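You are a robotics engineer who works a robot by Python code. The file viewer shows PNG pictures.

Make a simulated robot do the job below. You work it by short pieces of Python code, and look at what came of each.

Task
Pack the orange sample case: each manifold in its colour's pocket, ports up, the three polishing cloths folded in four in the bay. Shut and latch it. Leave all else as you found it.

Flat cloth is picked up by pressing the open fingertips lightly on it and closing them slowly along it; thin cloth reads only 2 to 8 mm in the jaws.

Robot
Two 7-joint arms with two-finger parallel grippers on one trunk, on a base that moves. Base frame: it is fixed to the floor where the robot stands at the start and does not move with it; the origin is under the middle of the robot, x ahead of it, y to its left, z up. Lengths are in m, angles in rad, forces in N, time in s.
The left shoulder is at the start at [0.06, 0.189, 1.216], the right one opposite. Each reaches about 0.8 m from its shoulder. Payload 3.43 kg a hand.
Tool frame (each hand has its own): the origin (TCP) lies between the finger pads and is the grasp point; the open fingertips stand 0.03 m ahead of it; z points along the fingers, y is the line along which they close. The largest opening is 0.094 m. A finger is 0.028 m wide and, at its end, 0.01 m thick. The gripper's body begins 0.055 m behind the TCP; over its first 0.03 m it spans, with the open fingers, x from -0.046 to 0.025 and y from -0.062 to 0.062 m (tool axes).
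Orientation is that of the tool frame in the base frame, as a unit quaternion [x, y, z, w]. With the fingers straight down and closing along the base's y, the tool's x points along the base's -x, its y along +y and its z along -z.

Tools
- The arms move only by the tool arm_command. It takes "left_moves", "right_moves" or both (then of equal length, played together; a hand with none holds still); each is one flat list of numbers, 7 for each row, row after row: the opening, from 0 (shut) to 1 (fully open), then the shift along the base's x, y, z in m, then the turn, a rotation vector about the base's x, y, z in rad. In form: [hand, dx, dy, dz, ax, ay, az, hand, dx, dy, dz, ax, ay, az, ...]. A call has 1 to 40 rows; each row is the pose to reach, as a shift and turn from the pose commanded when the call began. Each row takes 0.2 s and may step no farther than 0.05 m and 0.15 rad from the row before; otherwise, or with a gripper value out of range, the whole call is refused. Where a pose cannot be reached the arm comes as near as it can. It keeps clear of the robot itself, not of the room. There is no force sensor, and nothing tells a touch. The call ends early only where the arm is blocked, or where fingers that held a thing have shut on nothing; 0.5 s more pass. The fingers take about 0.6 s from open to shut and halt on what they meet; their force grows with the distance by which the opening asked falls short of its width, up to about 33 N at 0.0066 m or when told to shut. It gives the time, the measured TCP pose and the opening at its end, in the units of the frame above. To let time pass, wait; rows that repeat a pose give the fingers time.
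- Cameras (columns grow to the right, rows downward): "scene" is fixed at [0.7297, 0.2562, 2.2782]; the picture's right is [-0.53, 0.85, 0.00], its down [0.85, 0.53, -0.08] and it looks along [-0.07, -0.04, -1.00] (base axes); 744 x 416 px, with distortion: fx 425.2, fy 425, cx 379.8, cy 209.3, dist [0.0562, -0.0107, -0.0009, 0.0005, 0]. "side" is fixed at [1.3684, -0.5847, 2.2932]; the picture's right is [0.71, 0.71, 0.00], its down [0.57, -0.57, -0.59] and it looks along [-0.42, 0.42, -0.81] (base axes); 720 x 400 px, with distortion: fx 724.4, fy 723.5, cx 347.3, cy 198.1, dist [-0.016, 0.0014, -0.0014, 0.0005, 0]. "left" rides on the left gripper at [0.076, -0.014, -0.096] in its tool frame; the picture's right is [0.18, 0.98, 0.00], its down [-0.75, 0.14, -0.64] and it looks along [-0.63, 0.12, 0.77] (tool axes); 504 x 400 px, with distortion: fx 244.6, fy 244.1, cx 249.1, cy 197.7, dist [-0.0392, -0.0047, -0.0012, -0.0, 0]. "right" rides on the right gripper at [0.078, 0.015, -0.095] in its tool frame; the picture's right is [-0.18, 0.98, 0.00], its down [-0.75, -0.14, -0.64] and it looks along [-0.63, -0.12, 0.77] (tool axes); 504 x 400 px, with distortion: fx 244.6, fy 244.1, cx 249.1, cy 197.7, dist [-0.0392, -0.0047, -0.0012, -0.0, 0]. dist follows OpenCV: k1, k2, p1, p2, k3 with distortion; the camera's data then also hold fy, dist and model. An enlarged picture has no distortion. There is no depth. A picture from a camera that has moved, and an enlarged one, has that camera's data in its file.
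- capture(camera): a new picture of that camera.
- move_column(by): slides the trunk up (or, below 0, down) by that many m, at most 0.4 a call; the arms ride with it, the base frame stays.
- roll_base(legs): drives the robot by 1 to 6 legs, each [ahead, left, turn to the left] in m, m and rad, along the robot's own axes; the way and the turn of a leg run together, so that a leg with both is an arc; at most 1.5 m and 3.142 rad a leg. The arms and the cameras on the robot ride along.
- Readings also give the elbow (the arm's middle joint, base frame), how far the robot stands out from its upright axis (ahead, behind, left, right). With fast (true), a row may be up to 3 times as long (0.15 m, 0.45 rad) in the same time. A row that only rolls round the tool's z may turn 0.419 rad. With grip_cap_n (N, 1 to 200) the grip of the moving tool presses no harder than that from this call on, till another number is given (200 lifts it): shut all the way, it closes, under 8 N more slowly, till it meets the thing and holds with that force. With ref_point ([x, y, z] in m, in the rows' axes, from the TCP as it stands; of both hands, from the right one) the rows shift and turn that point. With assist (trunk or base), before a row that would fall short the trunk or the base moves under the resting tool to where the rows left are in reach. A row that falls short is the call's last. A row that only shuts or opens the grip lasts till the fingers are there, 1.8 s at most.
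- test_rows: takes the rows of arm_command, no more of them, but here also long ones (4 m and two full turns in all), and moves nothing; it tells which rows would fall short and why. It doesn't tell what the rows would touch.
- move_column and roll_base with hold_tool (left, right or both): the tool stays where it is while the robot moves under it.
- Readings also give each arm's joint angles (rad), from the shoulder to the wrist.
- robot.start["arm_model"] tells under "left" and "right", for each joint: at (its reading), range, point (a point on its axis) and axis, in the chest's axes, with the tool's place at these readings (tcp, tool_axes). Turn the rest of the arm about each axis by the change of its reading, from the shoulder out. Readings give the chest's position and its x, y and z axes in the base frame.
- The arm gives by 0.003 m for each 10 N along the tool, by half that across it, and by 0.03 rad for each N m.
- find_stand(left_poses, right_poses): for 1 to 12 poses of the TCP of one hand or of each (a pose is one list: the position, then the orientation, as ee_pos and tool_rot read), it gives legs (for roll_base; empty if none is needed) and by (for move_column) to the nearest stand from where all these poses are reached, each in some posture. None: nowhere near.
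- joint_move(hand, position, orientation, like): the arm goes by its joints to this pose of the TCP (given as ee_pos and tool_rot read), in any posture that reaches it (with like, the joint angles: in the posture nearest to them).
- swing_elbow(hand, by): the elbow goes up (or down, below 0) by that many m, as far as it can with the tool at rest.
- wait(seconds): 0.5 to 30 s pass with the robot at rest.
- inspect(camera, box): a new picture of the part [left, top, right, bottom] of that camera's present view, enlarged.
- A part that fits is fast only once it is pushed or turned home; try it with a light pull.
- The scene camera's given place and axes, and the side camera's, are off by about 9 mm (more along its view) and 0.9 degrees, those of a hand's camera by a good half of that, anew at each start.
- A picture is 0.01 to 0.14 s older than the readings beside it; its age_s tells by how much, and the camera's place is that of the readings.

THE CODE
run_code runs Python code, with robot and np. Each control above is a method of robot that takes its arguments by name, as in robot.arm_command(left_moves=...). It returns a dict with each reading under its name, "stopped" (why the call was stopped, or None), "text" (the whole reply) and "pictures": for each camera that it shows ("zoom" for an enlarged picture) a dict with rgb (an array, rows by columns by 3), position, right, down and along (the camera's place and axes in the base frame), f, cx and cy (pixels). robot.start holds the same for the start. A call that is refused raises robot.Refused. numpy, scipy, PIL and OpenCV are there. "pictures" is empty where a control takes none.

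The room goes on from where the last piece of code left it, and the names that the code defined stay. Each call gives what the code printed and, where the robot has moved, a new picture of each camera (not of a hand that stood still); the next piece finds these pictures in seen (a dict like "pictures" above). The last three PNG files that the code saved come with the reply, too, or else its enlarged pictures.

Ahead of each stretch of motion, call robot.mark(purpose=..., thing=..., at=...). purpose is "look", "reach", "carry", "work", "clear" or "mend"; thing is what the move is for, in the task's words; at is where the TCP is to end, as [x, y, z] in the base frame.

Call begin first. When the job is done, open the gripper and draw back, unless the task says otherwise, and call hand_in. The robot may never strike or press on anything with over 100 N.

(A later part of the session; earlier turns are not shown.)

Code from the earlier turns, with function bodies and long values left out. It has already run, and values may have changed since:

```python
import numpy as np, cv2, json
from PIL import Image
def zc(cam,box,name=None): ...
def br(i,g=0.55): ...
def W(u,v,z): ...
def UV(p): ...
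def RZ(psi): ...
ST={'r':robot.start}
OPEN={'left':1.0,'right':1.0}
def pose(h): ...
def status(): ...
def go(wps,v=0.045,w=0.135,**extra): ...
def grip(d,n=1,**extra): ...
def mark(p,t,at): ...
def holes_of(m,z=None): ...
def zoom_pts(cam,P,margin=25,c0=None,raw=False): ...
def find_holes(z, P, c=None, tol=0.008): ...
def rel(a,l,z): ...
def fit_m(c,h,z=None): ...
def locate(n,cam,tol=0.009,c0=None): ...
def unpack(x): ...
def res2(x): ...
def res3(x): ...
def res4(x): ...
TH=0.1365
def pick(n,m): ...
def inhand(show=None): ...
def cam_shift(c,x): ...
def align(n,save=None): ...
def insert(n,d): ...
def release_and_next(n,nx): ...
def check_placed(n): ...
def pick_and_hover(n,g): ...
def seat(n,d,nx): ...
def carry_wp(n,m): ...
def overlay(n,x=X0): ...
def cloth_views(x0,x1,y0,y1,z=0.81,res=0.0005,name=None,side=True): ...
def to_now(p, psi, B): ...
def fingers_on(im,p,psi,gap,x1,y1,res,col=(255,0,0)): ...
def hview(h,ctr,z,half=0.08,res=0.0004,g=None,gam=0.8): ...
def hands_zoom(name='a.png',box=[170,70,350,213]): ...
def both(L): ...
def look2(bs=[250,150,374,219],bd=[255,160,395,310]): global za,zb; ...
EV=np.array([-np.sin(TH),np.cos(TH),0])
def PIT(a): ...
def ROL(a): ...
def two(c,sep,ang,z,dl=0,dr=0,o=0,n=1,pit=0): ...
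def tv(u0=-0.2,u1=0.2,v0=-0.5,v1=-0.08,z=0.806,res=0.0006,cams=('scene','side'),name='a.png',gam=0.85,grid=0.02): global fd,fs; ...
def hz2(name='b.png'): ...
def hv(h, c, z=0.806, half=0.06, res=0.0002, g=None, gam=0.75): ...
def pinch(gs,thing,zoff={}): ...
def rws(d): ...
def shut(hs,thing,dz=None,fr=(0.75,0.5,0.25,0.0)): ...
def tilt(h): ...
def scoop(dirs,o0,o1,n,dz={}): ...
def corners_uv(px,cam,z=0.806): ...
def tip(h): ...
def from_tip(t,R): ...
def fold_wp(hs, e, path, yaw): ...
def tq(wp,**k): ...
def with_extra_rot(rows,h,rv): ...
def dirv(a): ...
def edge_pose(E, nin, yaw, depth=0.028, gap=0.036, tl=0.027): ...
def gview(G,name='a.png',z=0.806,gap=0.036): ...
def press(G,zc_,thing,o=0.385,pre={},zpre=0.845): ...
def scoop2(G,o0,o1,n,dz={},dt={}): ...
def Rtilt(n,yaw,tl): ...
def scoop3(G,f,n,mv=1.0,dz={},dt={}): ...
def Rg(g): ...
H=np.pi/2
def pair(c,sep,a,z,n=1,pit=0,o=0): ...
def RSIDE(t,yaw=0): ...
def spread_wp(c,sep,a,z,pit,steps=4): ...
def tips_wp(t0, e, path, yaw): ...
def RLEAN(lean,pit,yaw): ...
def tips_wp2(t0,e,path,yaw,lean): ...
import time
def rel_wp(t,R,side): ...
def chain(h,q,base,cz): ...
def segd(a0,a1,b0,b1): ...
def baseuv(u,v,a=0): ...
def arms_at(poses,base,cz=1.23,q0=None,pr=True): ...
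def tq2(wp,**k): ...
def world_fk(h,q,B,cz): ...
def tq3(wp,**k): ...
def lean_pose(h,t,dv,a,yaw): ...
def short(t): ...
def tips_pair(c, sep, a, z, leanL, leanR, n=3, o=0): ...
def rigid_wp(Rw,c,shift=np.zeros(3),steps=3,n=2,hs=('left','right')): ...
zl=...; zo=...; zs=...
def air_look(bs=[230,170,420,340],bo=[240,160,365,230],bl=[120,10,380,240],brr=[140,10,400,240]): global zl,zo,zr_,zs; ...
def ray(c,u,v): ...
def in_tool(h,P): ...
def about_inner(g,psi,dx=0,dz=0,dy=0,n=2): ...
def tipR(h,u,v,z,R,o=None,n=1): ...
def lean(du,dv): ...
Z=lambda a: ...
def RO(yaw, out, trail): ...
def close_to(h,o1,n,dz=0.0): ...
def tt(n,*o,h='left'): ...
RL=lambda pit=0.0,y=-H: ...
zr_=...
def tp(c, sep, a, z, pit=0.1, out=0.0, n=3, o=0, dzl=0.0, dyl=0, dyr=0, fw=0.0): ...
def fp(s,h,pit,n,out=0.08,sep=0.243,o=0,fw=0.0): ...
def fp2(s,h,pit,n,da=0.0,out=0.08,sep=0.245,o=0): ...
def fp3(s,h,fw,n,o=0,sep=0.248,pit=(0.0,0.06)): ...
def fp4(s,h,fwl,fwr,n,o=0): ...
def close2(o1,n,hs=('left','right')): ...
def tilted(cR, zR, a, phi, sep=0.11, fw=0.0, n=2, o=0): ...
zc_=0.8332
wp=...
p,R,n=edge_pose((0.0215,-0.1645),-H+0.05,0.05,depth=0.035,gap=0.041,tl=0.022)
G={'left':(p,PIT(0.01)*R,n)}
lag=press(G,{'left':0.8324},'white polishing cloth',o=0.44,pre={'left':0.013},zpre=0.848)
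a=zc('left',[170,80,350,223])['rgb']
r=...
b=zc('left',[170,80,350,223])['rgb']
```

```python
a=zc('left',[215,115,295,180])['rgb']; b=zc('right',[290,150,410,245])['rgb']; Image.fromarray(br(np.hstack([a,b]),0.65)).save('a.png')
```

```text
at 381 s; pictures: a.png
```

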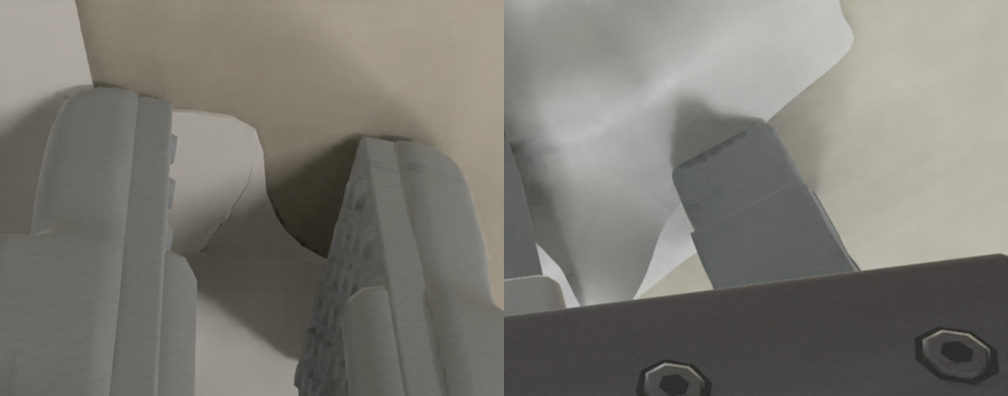

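```python
r=scoop3(G,0.0,3); r=grip({'left':0}); print(r['left_finger_gap'])
if r['left_finger_gap']>0.0012:
    p,R=pose('left'); mark('carry','white polishing cloth',p+[0,0,0.04]); go({'left':[(p+0.012*EV+[0,0,0.04],Z(-0.15)*R,0,2)]}); status()
a=zc('left',[170,70,350,213])['rgb']; b=zc('right',[270,130,430,257])['rgb']; Image.fromarray(br(np.hstack([a,b]),0.7)).save('a.png')
```

```text
gaps {'left': 0.0} z {'left': 0.836} 382.1
0.0
at 382 s; pictures: scene, left, side, a.png
```

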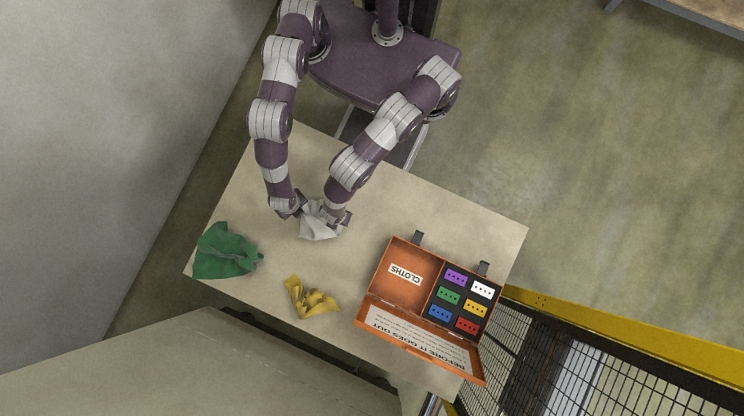

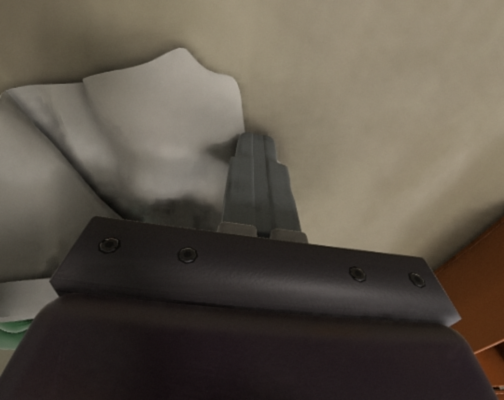

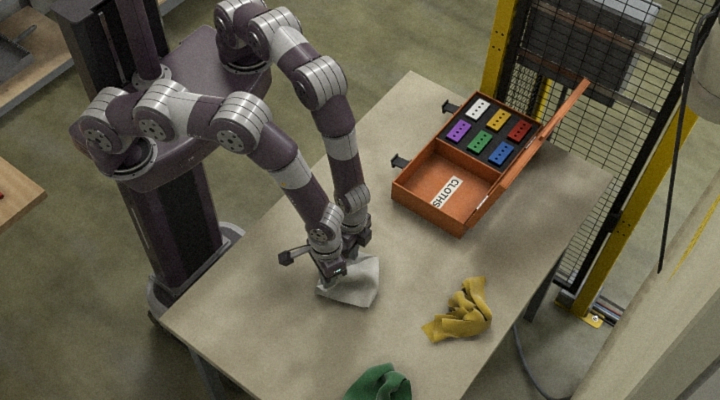

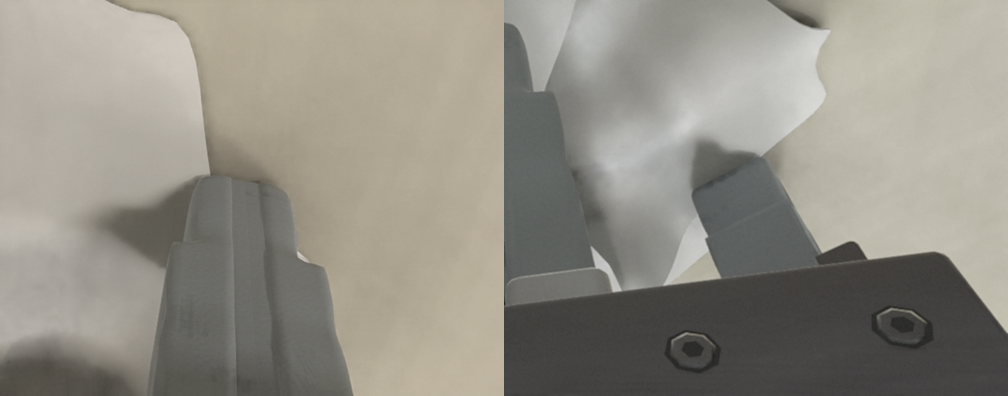

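```python
p,R=pose('left'); mark('mend','white polishing cloth',p+[0,0,0.035]); go({'left':[(p+[0,0,0.012],R,0.1,1),(p+0.012*EV+[0,0,0.035],R,0.48,2)]}); status()
Image.fromarray(hv('left',(0.035,-0.19),z=0.805,half=0.055,res=0.00016)).save('b.png')
b=zc('right',[270,130,430,257])['rgb']; Image.fromarray(br(b,0.7)).save('a.png')
```

```text
left [0.72   0.0814 0.8681] uv [ 0.0231 -0.1867  0.8681] rot [-0.022  -0.02    0.1904] gap 0.0449 q [-0.272, 1.054, 0.243, 1.541, 0.061, 0.276, 0.265]
right [ 0.7741 -0.0519  0.9173] uv [ 0.0586 -0.3261  0.9173] rot [-0.0257 -0.0236  1.2825] gap 0.0022 q [-0.281, 1.031, 0.12, 1.517, -0.047, 0.443, -0.824]
t 383.3 base [0.2689, -0.0555, 0.137] chest [0.2717, -0.0534, 1.2342] stopped None
at 383 s; pictures: scene, left, side, b.png, a.png
```

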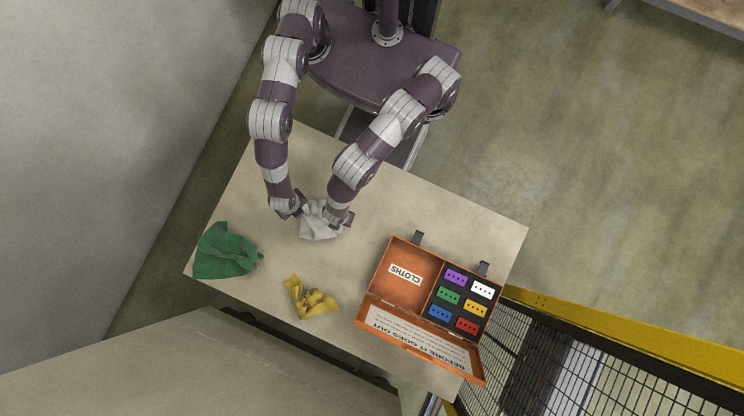

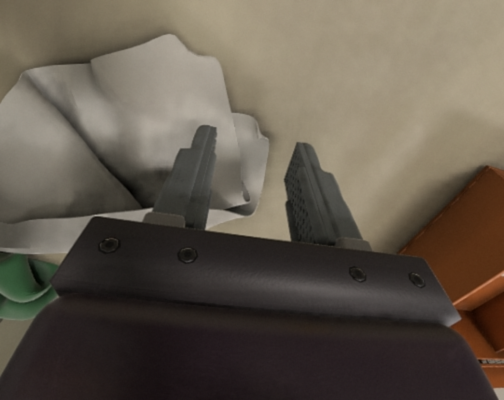

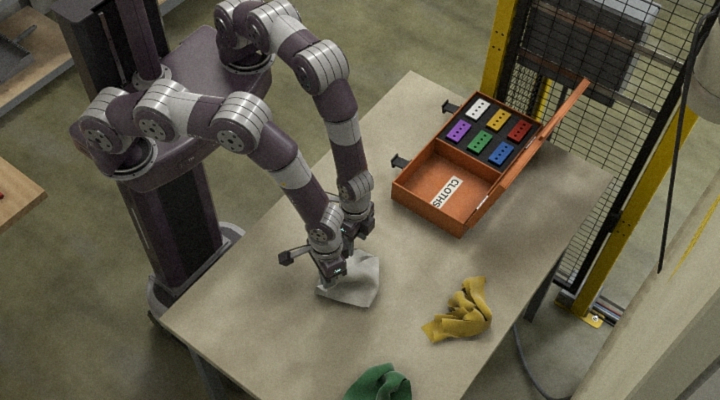

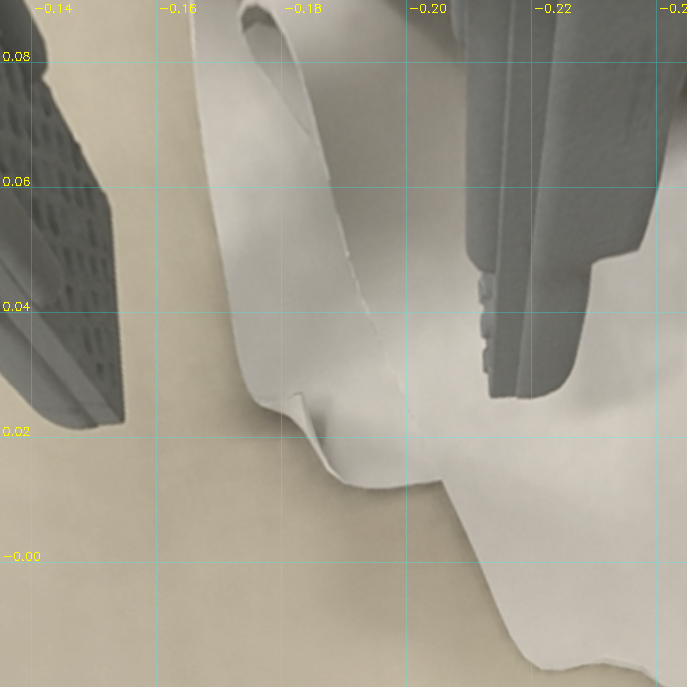

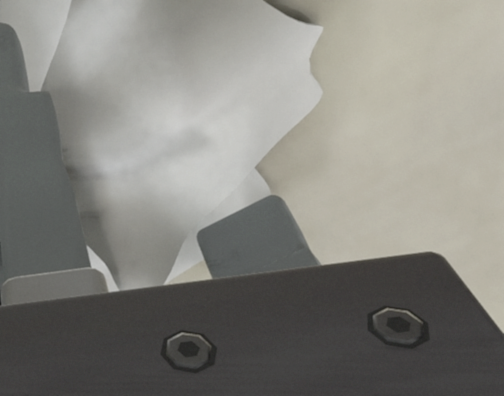

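```python
p,R,n=edge_pose((0.027,-0.1745),-1.44,0.13,depth=0.035,gap=0.042,tl=0.06); G={'left':(p,PIT(0.01)*R,n)}
zc_=0.8335
wp={'left':[([*p[:2],0.848],G['left'][1],0.45,1),([*p[:2],zc_],G['left'][1],0.45,2)]}
mark('mend','white polishing cloth',wp['left'][-1][0]); r=go(wp); lag=r['left_ee_pos'][2]-zc_; print('lag',lag,tilt('left'),r['stopped'])
a=zc('left',[170,80,350,223])['rgb']
if 0.001<lag<0.004 and not r['stopped']:
    r=scoop3(G,0.4,4,dt={'left':0.02})
b=zc('left',[170,80,350,223])['rgb']; Image.fromarray(br(np.hstack([a,b]),0.8)).save('a.png')
```

```text
lag 0.0024999999999999467 [ 0.0157 -0.062 ] None
STOPPED stopped in row 4 (left hand): the held thing left the tool; the commanded pose is now the measured one
time_s: 385.8
left_ee_pos: [0.7304, 0.0674, 0.8359]
left_tool_rot: [-0.131, 0.991, -0.039, 0.011]
left_finger_gap: 0.0151
left_joint angles: [-0.276, 1.161, 0.248, 1.424, 0.258, 0.274, 0.154]
left_elbow: [0.608, 0.099, 1.289]
right_ee_pos: [0.7743, -0.0521, 0.9168]
right_tool_rot: [-0.598, 0.802, -0.012, 0.011]
right_finger_gap: 0.0022
right_joint angles: [-0.281, 1.033, 0.12, 1.517, -0.047, 0.443, -0.824]
right_elbow: [0.624, -0.1131, 1.3482]
left joints allow a turn about the tool's z of: [3.142, -2.793]
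trunk travel left (down, up): [-0.806, 0.184]
robot x, y, heading: [0.2689, -0.0556, 0.1
gaps {'left': 0.0151} z {'left': 0.8359} 385.8
at 386 s; pictures: scene, left, side, a.png
```

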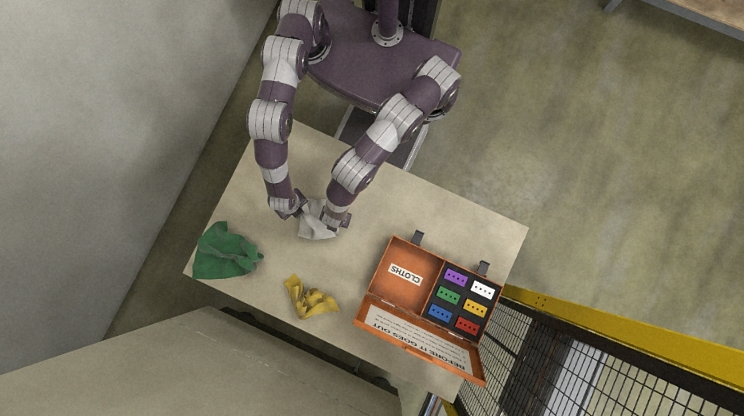

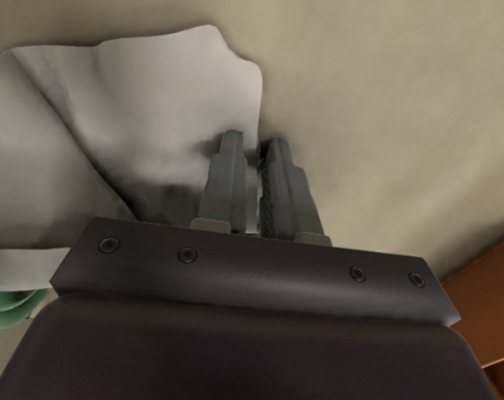

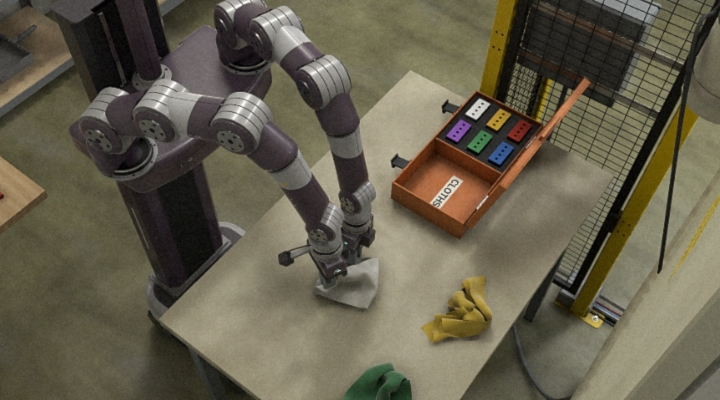

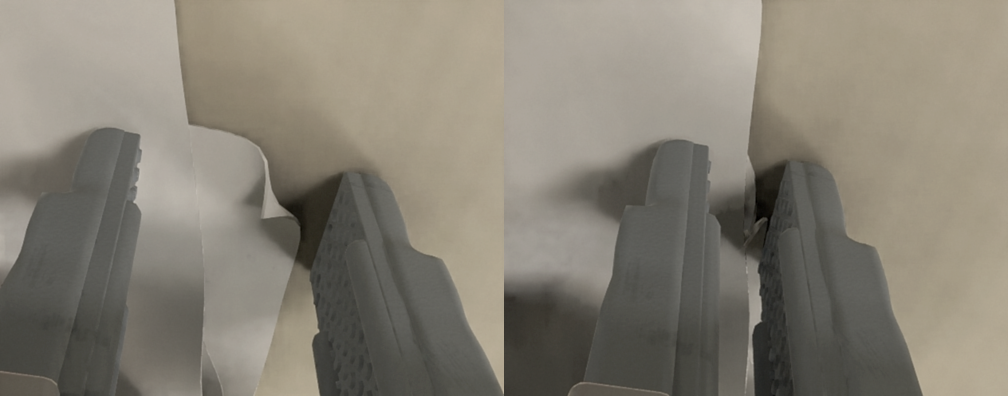

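```python
p,R=pose('left'); OPEN['left']=0.17
wl=[(p+0.012*EV+[0,0,0.03],R,0.45,2),(W(0.02,-0.05,0.96),PIT(0.03)*RZ(TH-0.1),0.45,4),(W(0.0,0.07,1.0),PIT(0.05)*RZ(TH-0.3),0.45,4),(W(0.0,0.07,1.0),PIT(0.05)*RZ(TH-0.3),0.45,1)]
pr,Rr=pose('right')
wr=[(pr+[0,0,0.01],Rr,0,2),tipR('right',0.06,-0.29,1.0,RO(1.75,0.12,0.05),0,4),tipR('right',0.07,-0.21,1.11,RO(2.5,0.4,0.1),0,5),tipR('right',0.08,-0.14,1.185,RO(np.pi,0.68,0.05),0,5)]
wp={'left':wl,'right':wr}; ok,t,n=tq3(wp); print(ok,short(t),n)
if ok:
    mark('mend','white polishing cloth',wr[-1][0]); go(wp); time.sleep(1.5); status()
    air_look(bs=[280,130,460,320],bo=[270,180,400,260],bl=[0,60,300,330],brr=[100,0,420,260])
```

```text
True every row is in reach 20
left [0.662  0.3329 0.9999] uv [-0.0001  0.0703  0.9999] rot [ 0.006  -0.0501 -0.1643] gap 0.0421 q [0.363, 0.653, 0.251, 1.77, 0.052, 0.422, -0.71]
right [0.7514 0.1313 1.2084] uv [ 0.061  -0.1416  1.2084] rot [ 1.0018  0.1418 -2.8365] gap 0.0024 q [-0.759, 0.52, -0.007, 1.662, -0.84, 0.567, -1.751]
t 390.9 base [0.2689, -0.0555, 0.137] chest [0.2709, -0.0521, 1.2341] stopped None
at 392 s; pictures: scene, right, left, side, a.png, b.png
```

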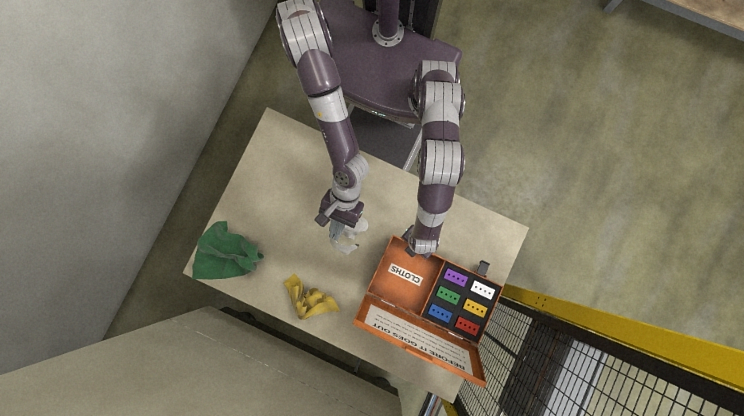

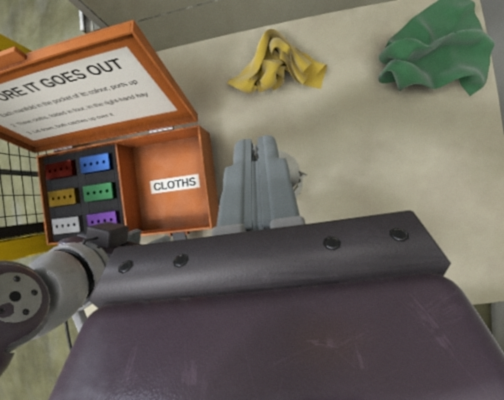

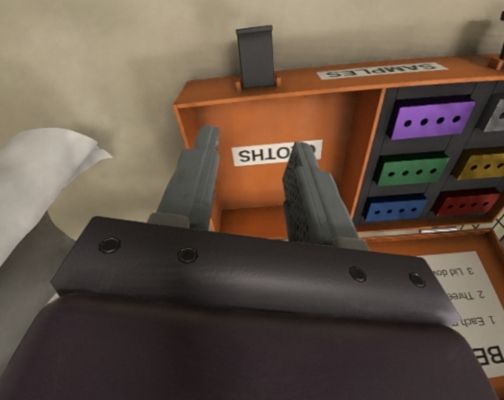

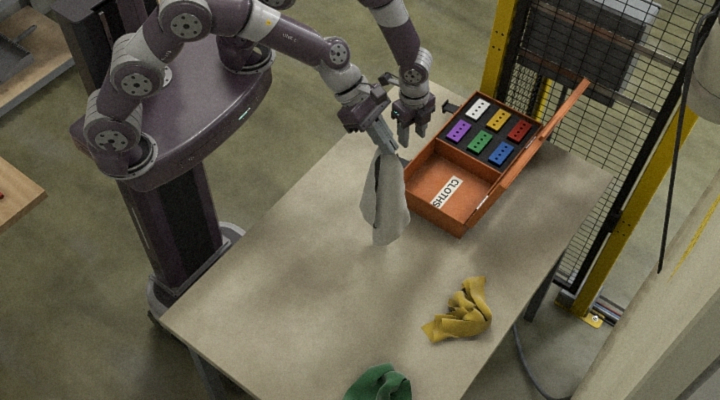

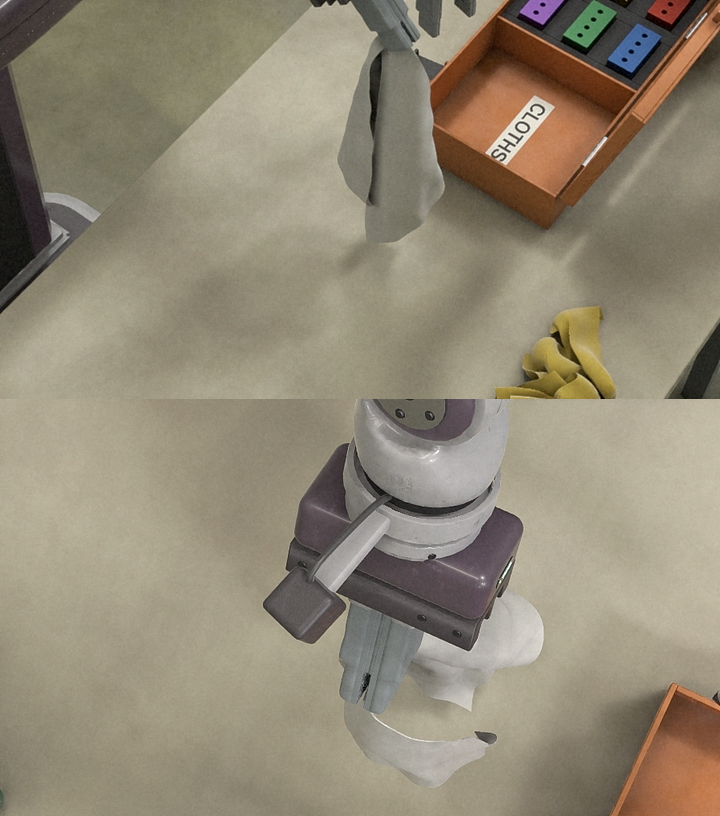

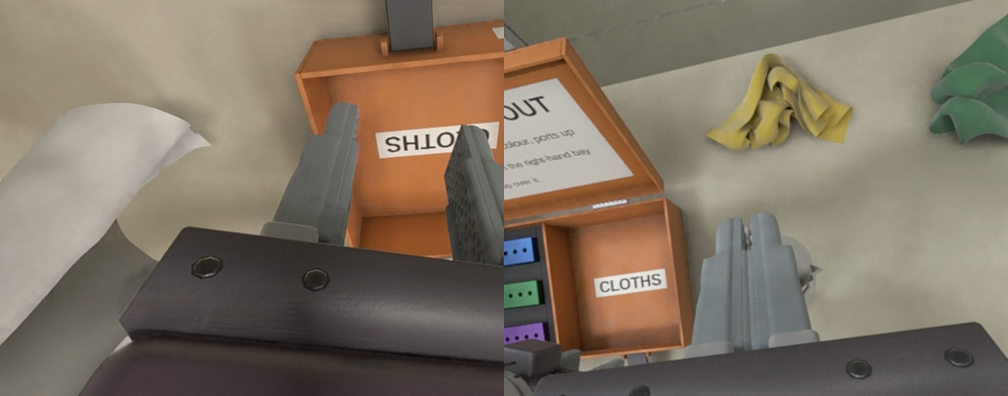

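```python
air_look(bs=[345,140,425,255],bo=[315,212,385,258],bl=[0,100,170,330],brr=[260,130,330,200])
print(UV(tip('right')))
```

```text
[ 0.0799 -0.1402  1.1851]
at 392 s; pictures: a.png, b.png
```

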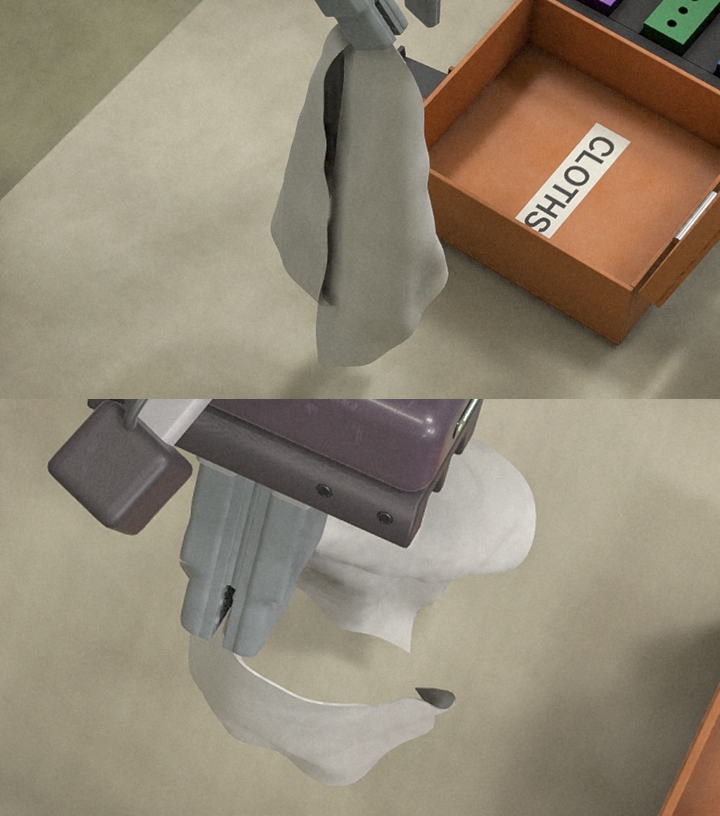

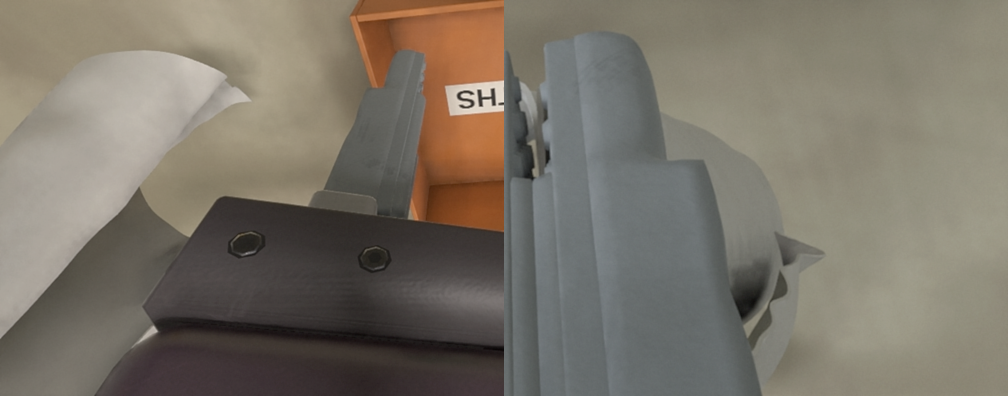

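```python
P_=tt('L',(zs,320,303),(zr_,319,255),h='right'); tt('bottom',(zo,410,652-399),(zl,250,100),h='right')
wr=[tipR('right',0.125,-0.13,1.19,RO(2.85,1.35,0.0),0,6)]
wp={'right':wr}; ok,t,n=tq3(wp); print(ok,short(t),n); arms_at({'right':wr[-1][:2]},ST['r']['robot x, y, heading'])
if ok:
    mark('mend','white polishing cloth',wr[-1][0]); go(wp); time.sleep(1.5); status()
    air_look(bs=[350,140,460,280],bo=[300,215,390,285],bl=[0,100,200,330],brr=[150,60,400,260])
```

```text
L [ 0.08  -0.187  0.964] tool [-0.138  0.057  0.199] [0.0032, 0.0032]
bottom [ 0.071 -0.113  0.835] tool [-0.228 -0.012  0.297] [0.0006, 0.0006]
False right hand would fall short: row 5, 6 (row 5: joint 6 at its end (1 is at the shoulder); short by 0.003 m and 0.07 rad 6
   right [-0.87  0.29  1.21  0.59 -1.57  0.95 -1.1 ] err 0.0336 elbow [-0.252 -0.293  1.359]
at 392 s; pictures: scene, side
```

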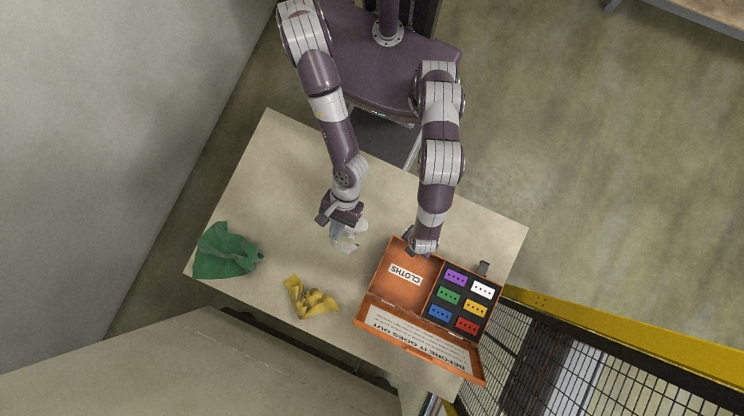

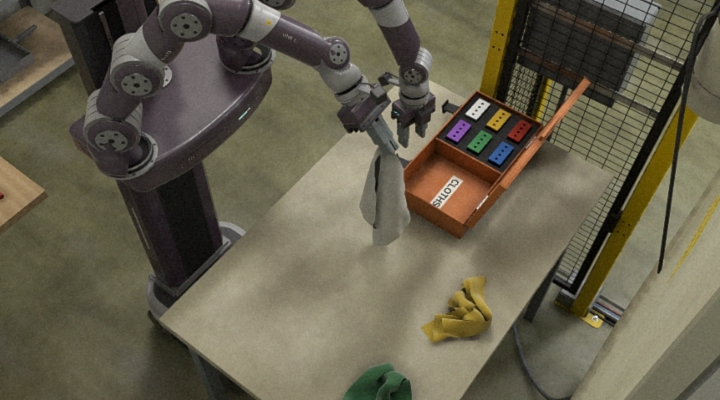

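```python
best=None
for (u,v,yw,ou) in [(0.13,-0.14,np.pi,1.3),(0.13,-0.18,3.05,1.3),(0.13,-0.14,3.3,1.35)]:
    wr=[tipR('right',u,v,1.19,RO(yw,ou,0.0),0,6)]
    wp={'right':wr}; ok,t,n=tq3(wp); print(u,v,yw,ok,short(t),n); arms_at({'right':wr[-1][:2]},ST['r']['robot x, y, heading'])
    if ok and best is None: best=wp
if best:
    mark('mend','white polishing cloth',best['right'][-1][0]); go(best); time.sleep(1.5); status()
    air_look(bs=[350,140,460,280],bo=[300,215,390,285],bl=[0,100,200,330],brr=[150,60,400,260])
```

```text
0.13 -0.14 3.141592653589793 True every row is in reach 6
   right [-0.82  0.54  0.35  1.57 -2.02  0.9  -0.63] err 0.0000 elbow [-0.231 -0.285  1.441]
0.13 -0.18 3.05 True every row is in reach 6
   right [-0.79  0.51  0.33  1.65 -1.99  0.95 -0.61] err 0.0000 elbow [-0.23  -0.295  1.448]
0.13 -0.14 3.3 True every row is in reach 6
   right [-0.76  0.48  0.41  1.66 -2.35  0.89 -0.42] err 0.0000 elbow [-0.227 -0.301  1.446]
left [0.6623 0.3332 0.9996] uv [0.0002 0.0706 0.9996] rot [ 0.006  -0.0501 -0.1643] gap 0.0421 q [0.363, 0.653, 0.251, 1.77, 0.052, 0.422, -0.709]
right [0.791  0.1391 1.1979] uv [ 0.1013 -0.1392  1.1979] rot [ 1.8271  0.1335 -2.4128] gap 0.0024 q [-0.824, 0.532, 0.337, 1.614, -2.042, 0.906, -0.597]
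t 394.0 base [0.2689, -0.0555, 0.137] chest [0.2712, -0.0516, 1.2341] stopped None
at 396 s; pictures: scene, right, side, a.png, b.png
```

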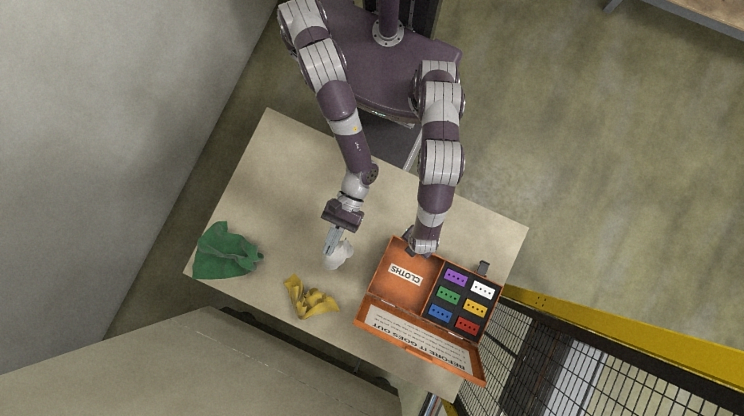

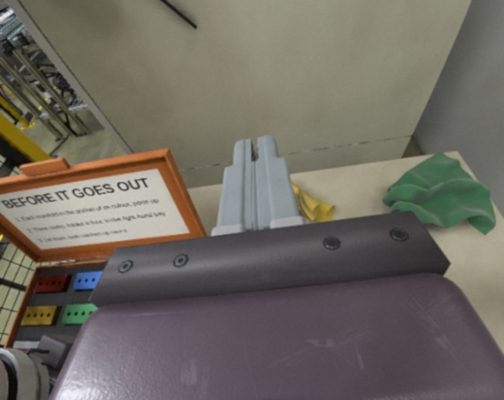

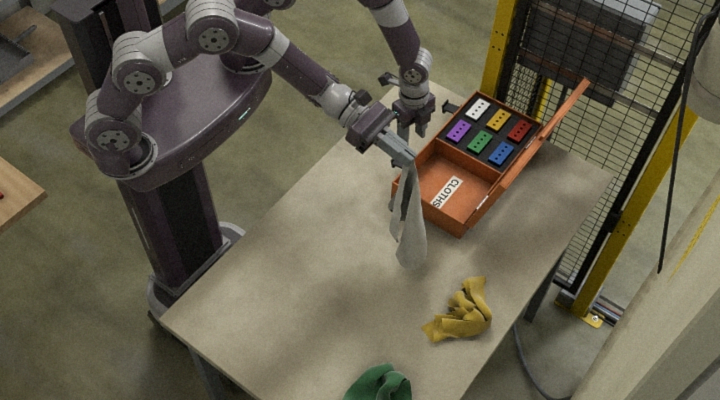

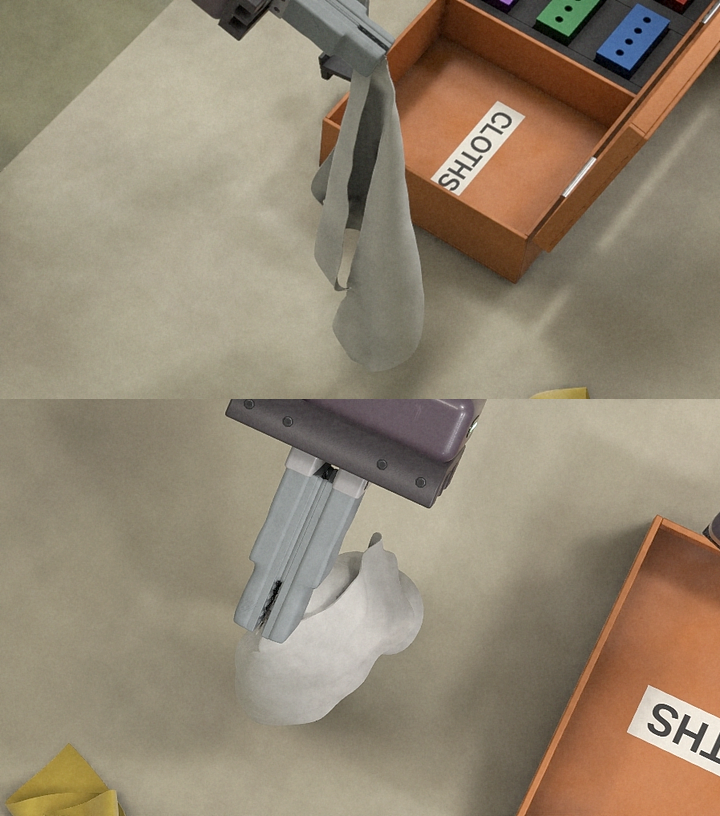

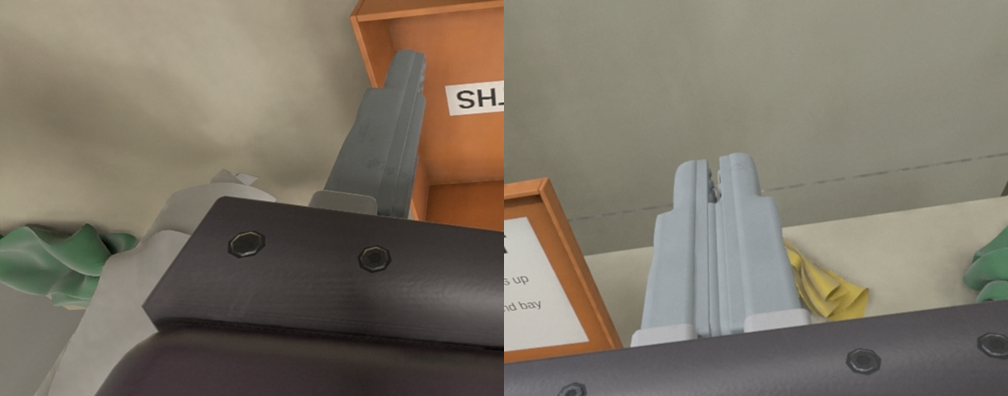

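```python
wr=[tipR('right',0.085,-0.14,1.185,RO(np.pi,0.68,0.03),0,5),tipR('right',0.04,-0.16,1.18,lean(0.4,0.05)*RZ(TH+2.2),0,7),tipR('right',0.02,-0.16,1.18,lean(0.28,0.12)*RZ(TH+1.1),0,8),tipR('right',0.02,-0.15,1.18,lean(0.2,0.18)*RZ(TH+0.0),0,8)]
wp={'right':wr}; ok,t,n=tq3(wp); print(ok,short(t),n); arms_at({'right':wr[-1][:2]},ST['r']['robot x, y, heading'],q0={'right':[-0.6,0.5,0,1.7,0,0.7,0.6]})
if ok:
    mark('mend','white polishing cloth',wr[-1][0]); go(wp); time.sleep(1.5); status()
    air_look(bs=[300,120,420,260],bo=[300,180,390,250],bl=[0,20,240,330],brr=[120,20,400,260])
```

```text
True every row is in reach 34
   right [-0.63  0.54 -0.07  1.56  0.04  0.85  0.61] err 0.0000 elbow [-0.236 -0.343  1.493]
left [0.662  0.3331 0.9998] uv [-0.0001  0.0705  0.9998] rot [ 0.006  -0.0501 -0.1643] gap 0.0421 q [0.363, 0.653, 0.251, 1.77, 0.052, 0.422, -0.71]
right [0.7071 0.1109 1.2094] uv [ 0.0143 -0.1557  1.2094] rot [ 0.1967 -0.1806  0.1385] gap 0.0022 q [-0.62, 0.485, 0.0, 1.552, 0.052, 0.838, 0.588]
t 404.0 base [0.2689, -0.0555, 0.137] chest [0.271, -0.052, 1.2341] stopped None
at 406 s; pictures: scene, right, side, a.png, b.png
```

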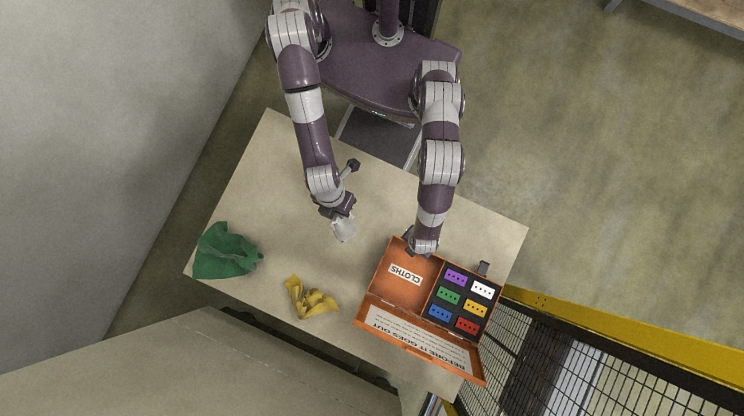

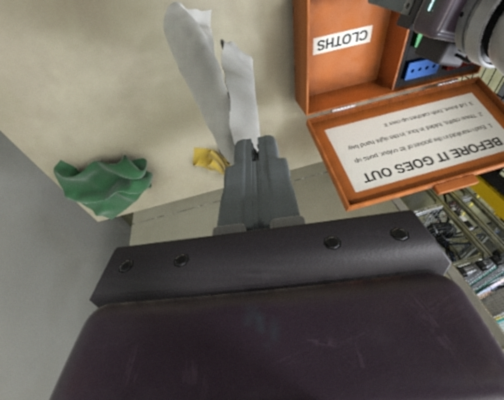

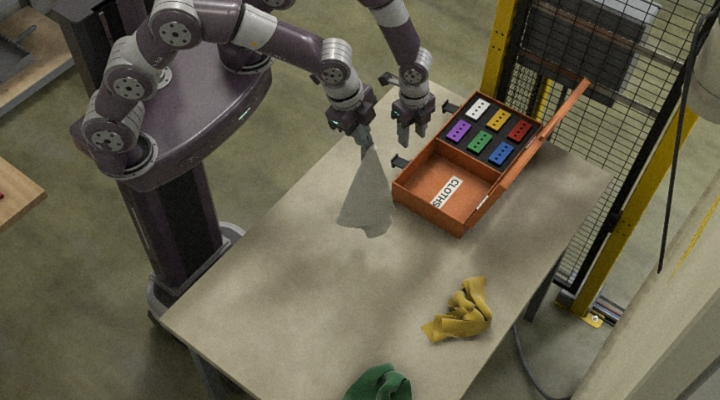

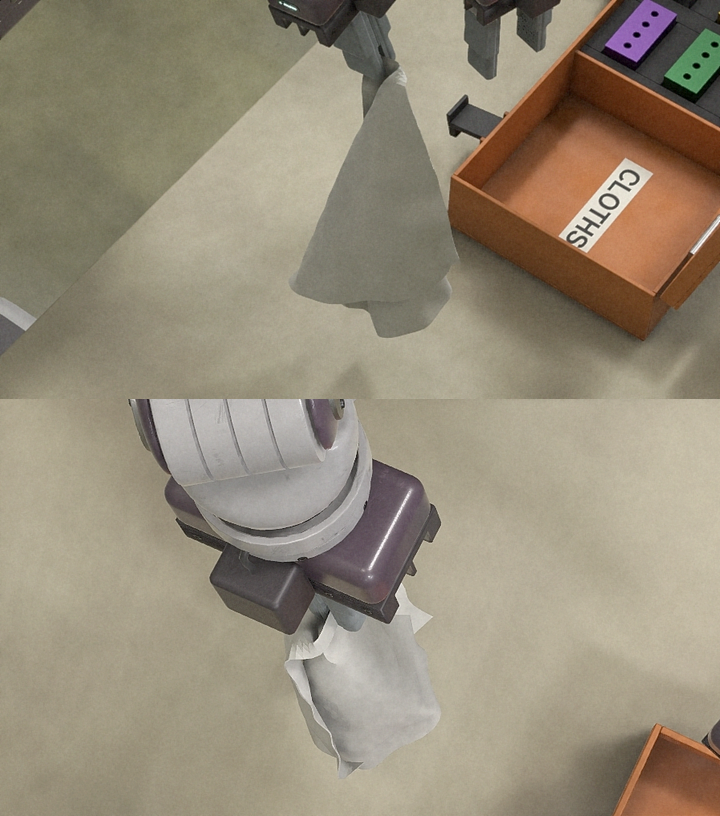

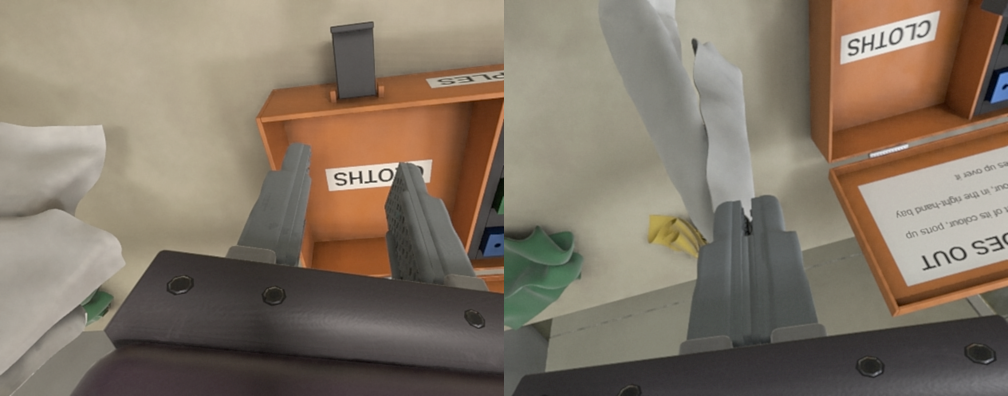

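```python
tt('L?',(zo,340,379),(zs,458,260),h='right'); tt('B?',(zr_,191,42),(zo,431,218),h='right');  tt('bottom',(zl,103,126),(zo,431,218),h='right'); tt('bottom',(zl,103,126),(zr_,165,3),h='right'); tt('bulge',(zs,290,288),(zr_,100,10),h='right'); tt('lobe',(zl,123,258),(zo,438,318),h='right')
air_look(bs=[325,135,405,245],bo=[318,205,368,250],bl=[0,130,130,300],brr=[130,0,300,180])
```

```text
L? [ 0.098 -0.138  0.987] tool [-0.039 -0.025  0.234] [0.0008, 0.0008]
B? [ 0.006 -0.137  0.973] tool [ 0.054 -0.025  0.229] [0.0056, 0.0056]
bottom [ 0.    -0.142  0.853] tool [ 0.083 -0.051  0.344] [0.0011, 0.0011]
bottom [ 0.007 -0.151  0.843] tool [ 0.078 -0.061  0.353] [0.0024, 0.0024]
bulge [-0.015 -0.204  0.925] tool [ 0.083 -0.099  0.26 ] [0.0024, 0.0024]
lobe [ 0.054 -0.104  0.958] tool [0.01  0.005 0.26 ] [0.0062, 0.0062]
at 409 s; pictures: a.png, b.png
```

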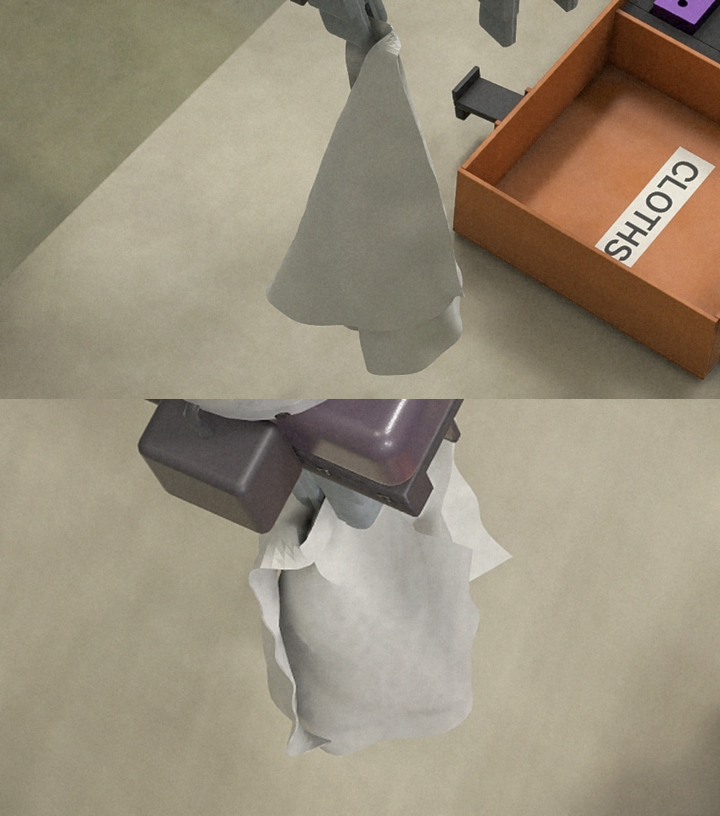

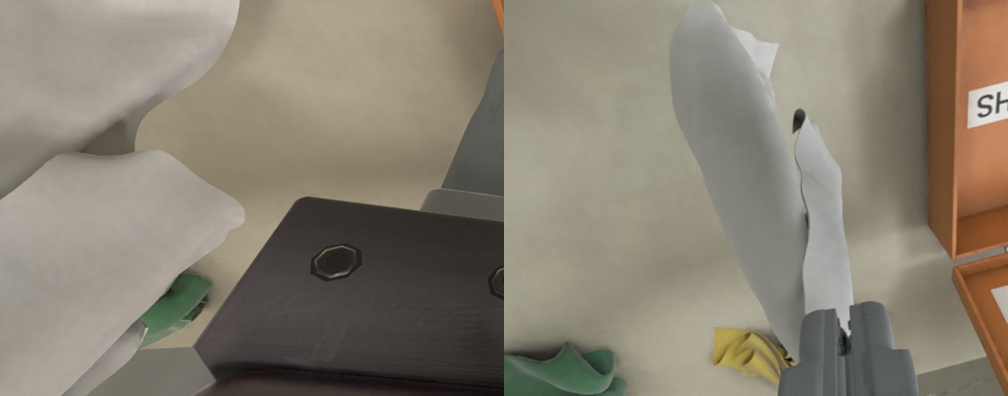

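```python
wr=[tipR('right',0.045,-0.14,1.18,lean(0.22,0.2)*RZ(TH+0.9),0,7),tipR('right',0.08,-0.13,1.165,lean(0.26,0.24)*RZ(TH+1.9),0,8)]
wp={'right':wr}; ok,t,n=tq3(wp); print(ok,short(t),n)
if ok:
    mark('mend','white polishing cloth',wr[-1][0]); go(wp); time.sleep(1.0); status()
    air_look(bs=[330,130,450,270],bo=[300,200,390,270],bl=[0,60,240,330],brr=[120,0,400,240])
```

```text
True every row is in reach 15
left [0.6622 0.3331 0.9997] uv [0.0001 0.0705 0.9997] rot [ 0.006  -0.0501 -0.1643] gap 0.0421 q [0.363, 0.651, 0.251, 1.77, 0.052, 0.422, -0.71]
right [0.7622 0.1373 1.1922] uv [ 0.0725 -0.1371  1.1922] rot [-0.0529 -0.418   2.0132] gap 0.0022 q [-0.578, 0.634, 0.016, 1.353, 0.087, 0.792, -1.374]
t 412.5 base [0.2689, -0.0555, 0.137] chest [0.2714, -0.0519, 1.2341] stopped None
at 414 s; pictures: scene, right, side, a.png, b.png
```

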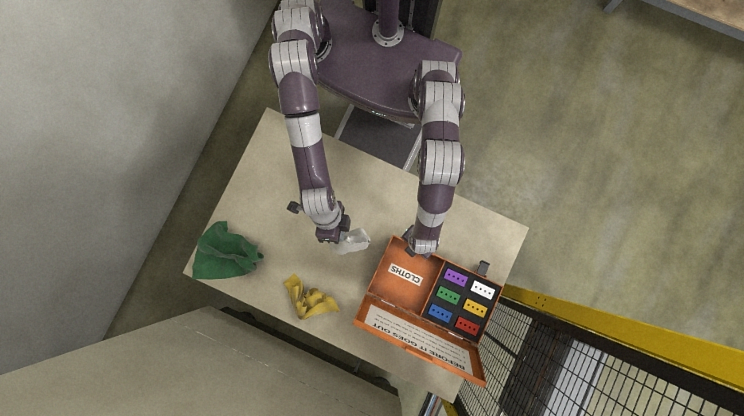

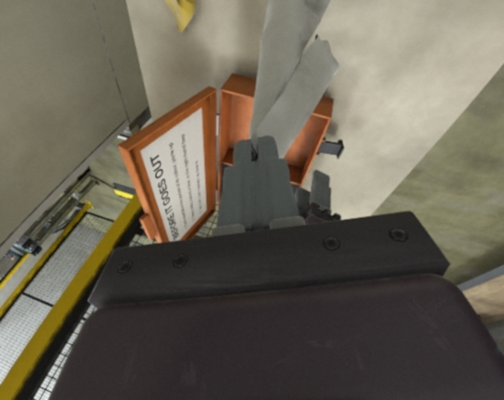

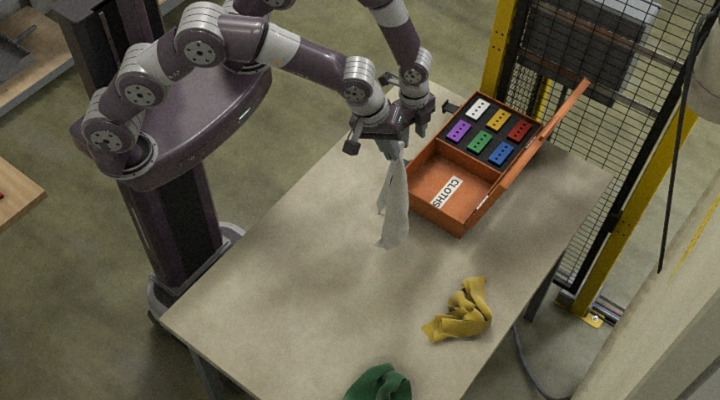

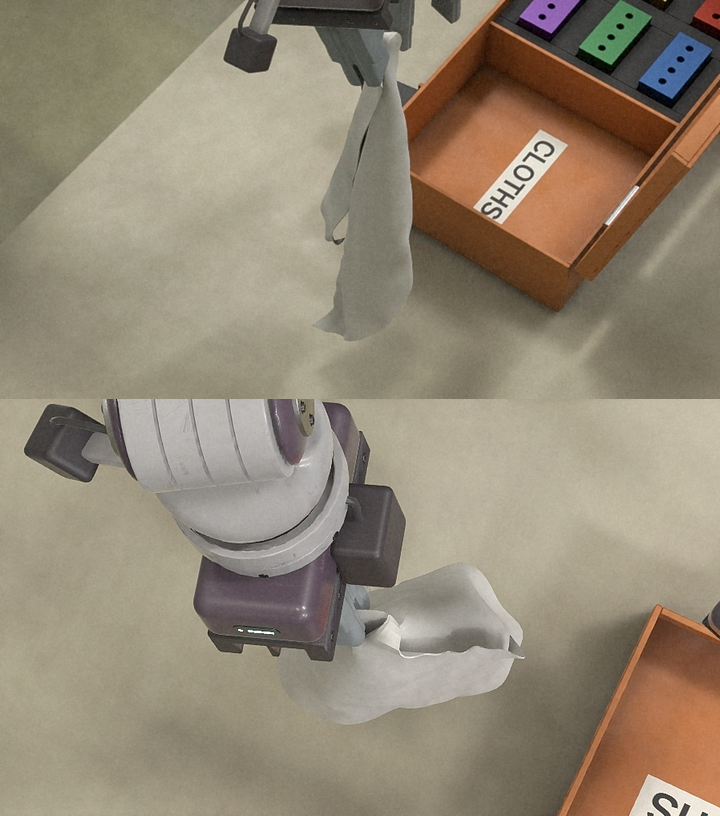

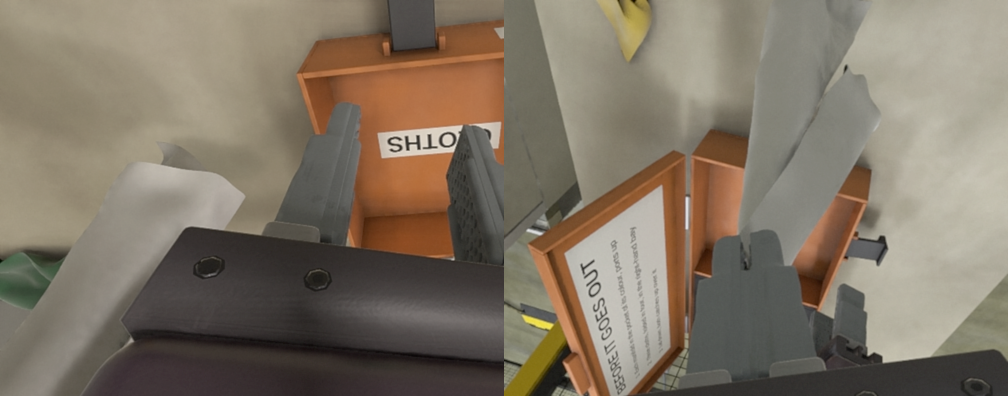

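```python
wr=[tipR('right',0.06,-0.17,1.12,lean(0.22,0.22)*RZ(TH+1.95),0,3),tipR('right',0.02,-0.25,1.035,lean(0.12,0.15)*RZ(TH+2.0),0,4),tipR('right',-0.015,-0.34,0.945,lean(0.03,0.08)*RZ(TH+2.0),0,4),tipR('right',-0.03,-0.405,0.885,lean(-0.06,0.03)*RZ(TH+2.0),0,3)]
pl,Rl=pose('left')
wl=[(pl,Rl,0.45,3),(pl,Rl,0.45,1),(W(0.02,0.0,0.99),PIT(0.05)*RZ(TH-0.6),0.5,1),(W(0.04,-0.08,0.97),PIT(0.03)*RZ(TH-0.9),0.55,1)]
wp={'right':wr,'left':wl}; ok,t,n=tq3(wp); print(ok,short(t),n)
if ok:
    mark('mend','white polishing cloth',wr[-1][0]); go(wp); status()
    tv(-0.12,0.24,-0.45,-0.05,res=0.0006,name='c.png')
    air_look(bs=[270,200,420,330],bo=[265,160,395,250],bl=[0,60,300,300],brr=[120,60,420,300])
```

```text
True every row is in reach 14
left [0.7226 0.1891 0.9701] uv [ 0.0403 -0.0804  0.9701] rot [ 0.0164 -0.0308 -0.7606] gap 0.0522 q [-0.024, 0.757, 0.262, 1.662, -0.003, 0.426, -0.871]
right [ 0.6987 -0.1431  0.9156] uv [-0.0285 -0.4062  0.9156] rot [0.0853 0.0122 2.1318] gap 0.0022 q [-0.096, 0.754, 0.442, 1.712, 0.134, 0.293, -2.03]
t 417.8 base [0.2689, -0.0555, 0.137] chest [0.2713, -0.0533, 1.2343] stopped None
at 418 s; pictures: scene, right, left, side, c.png, a.png, b.png
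```

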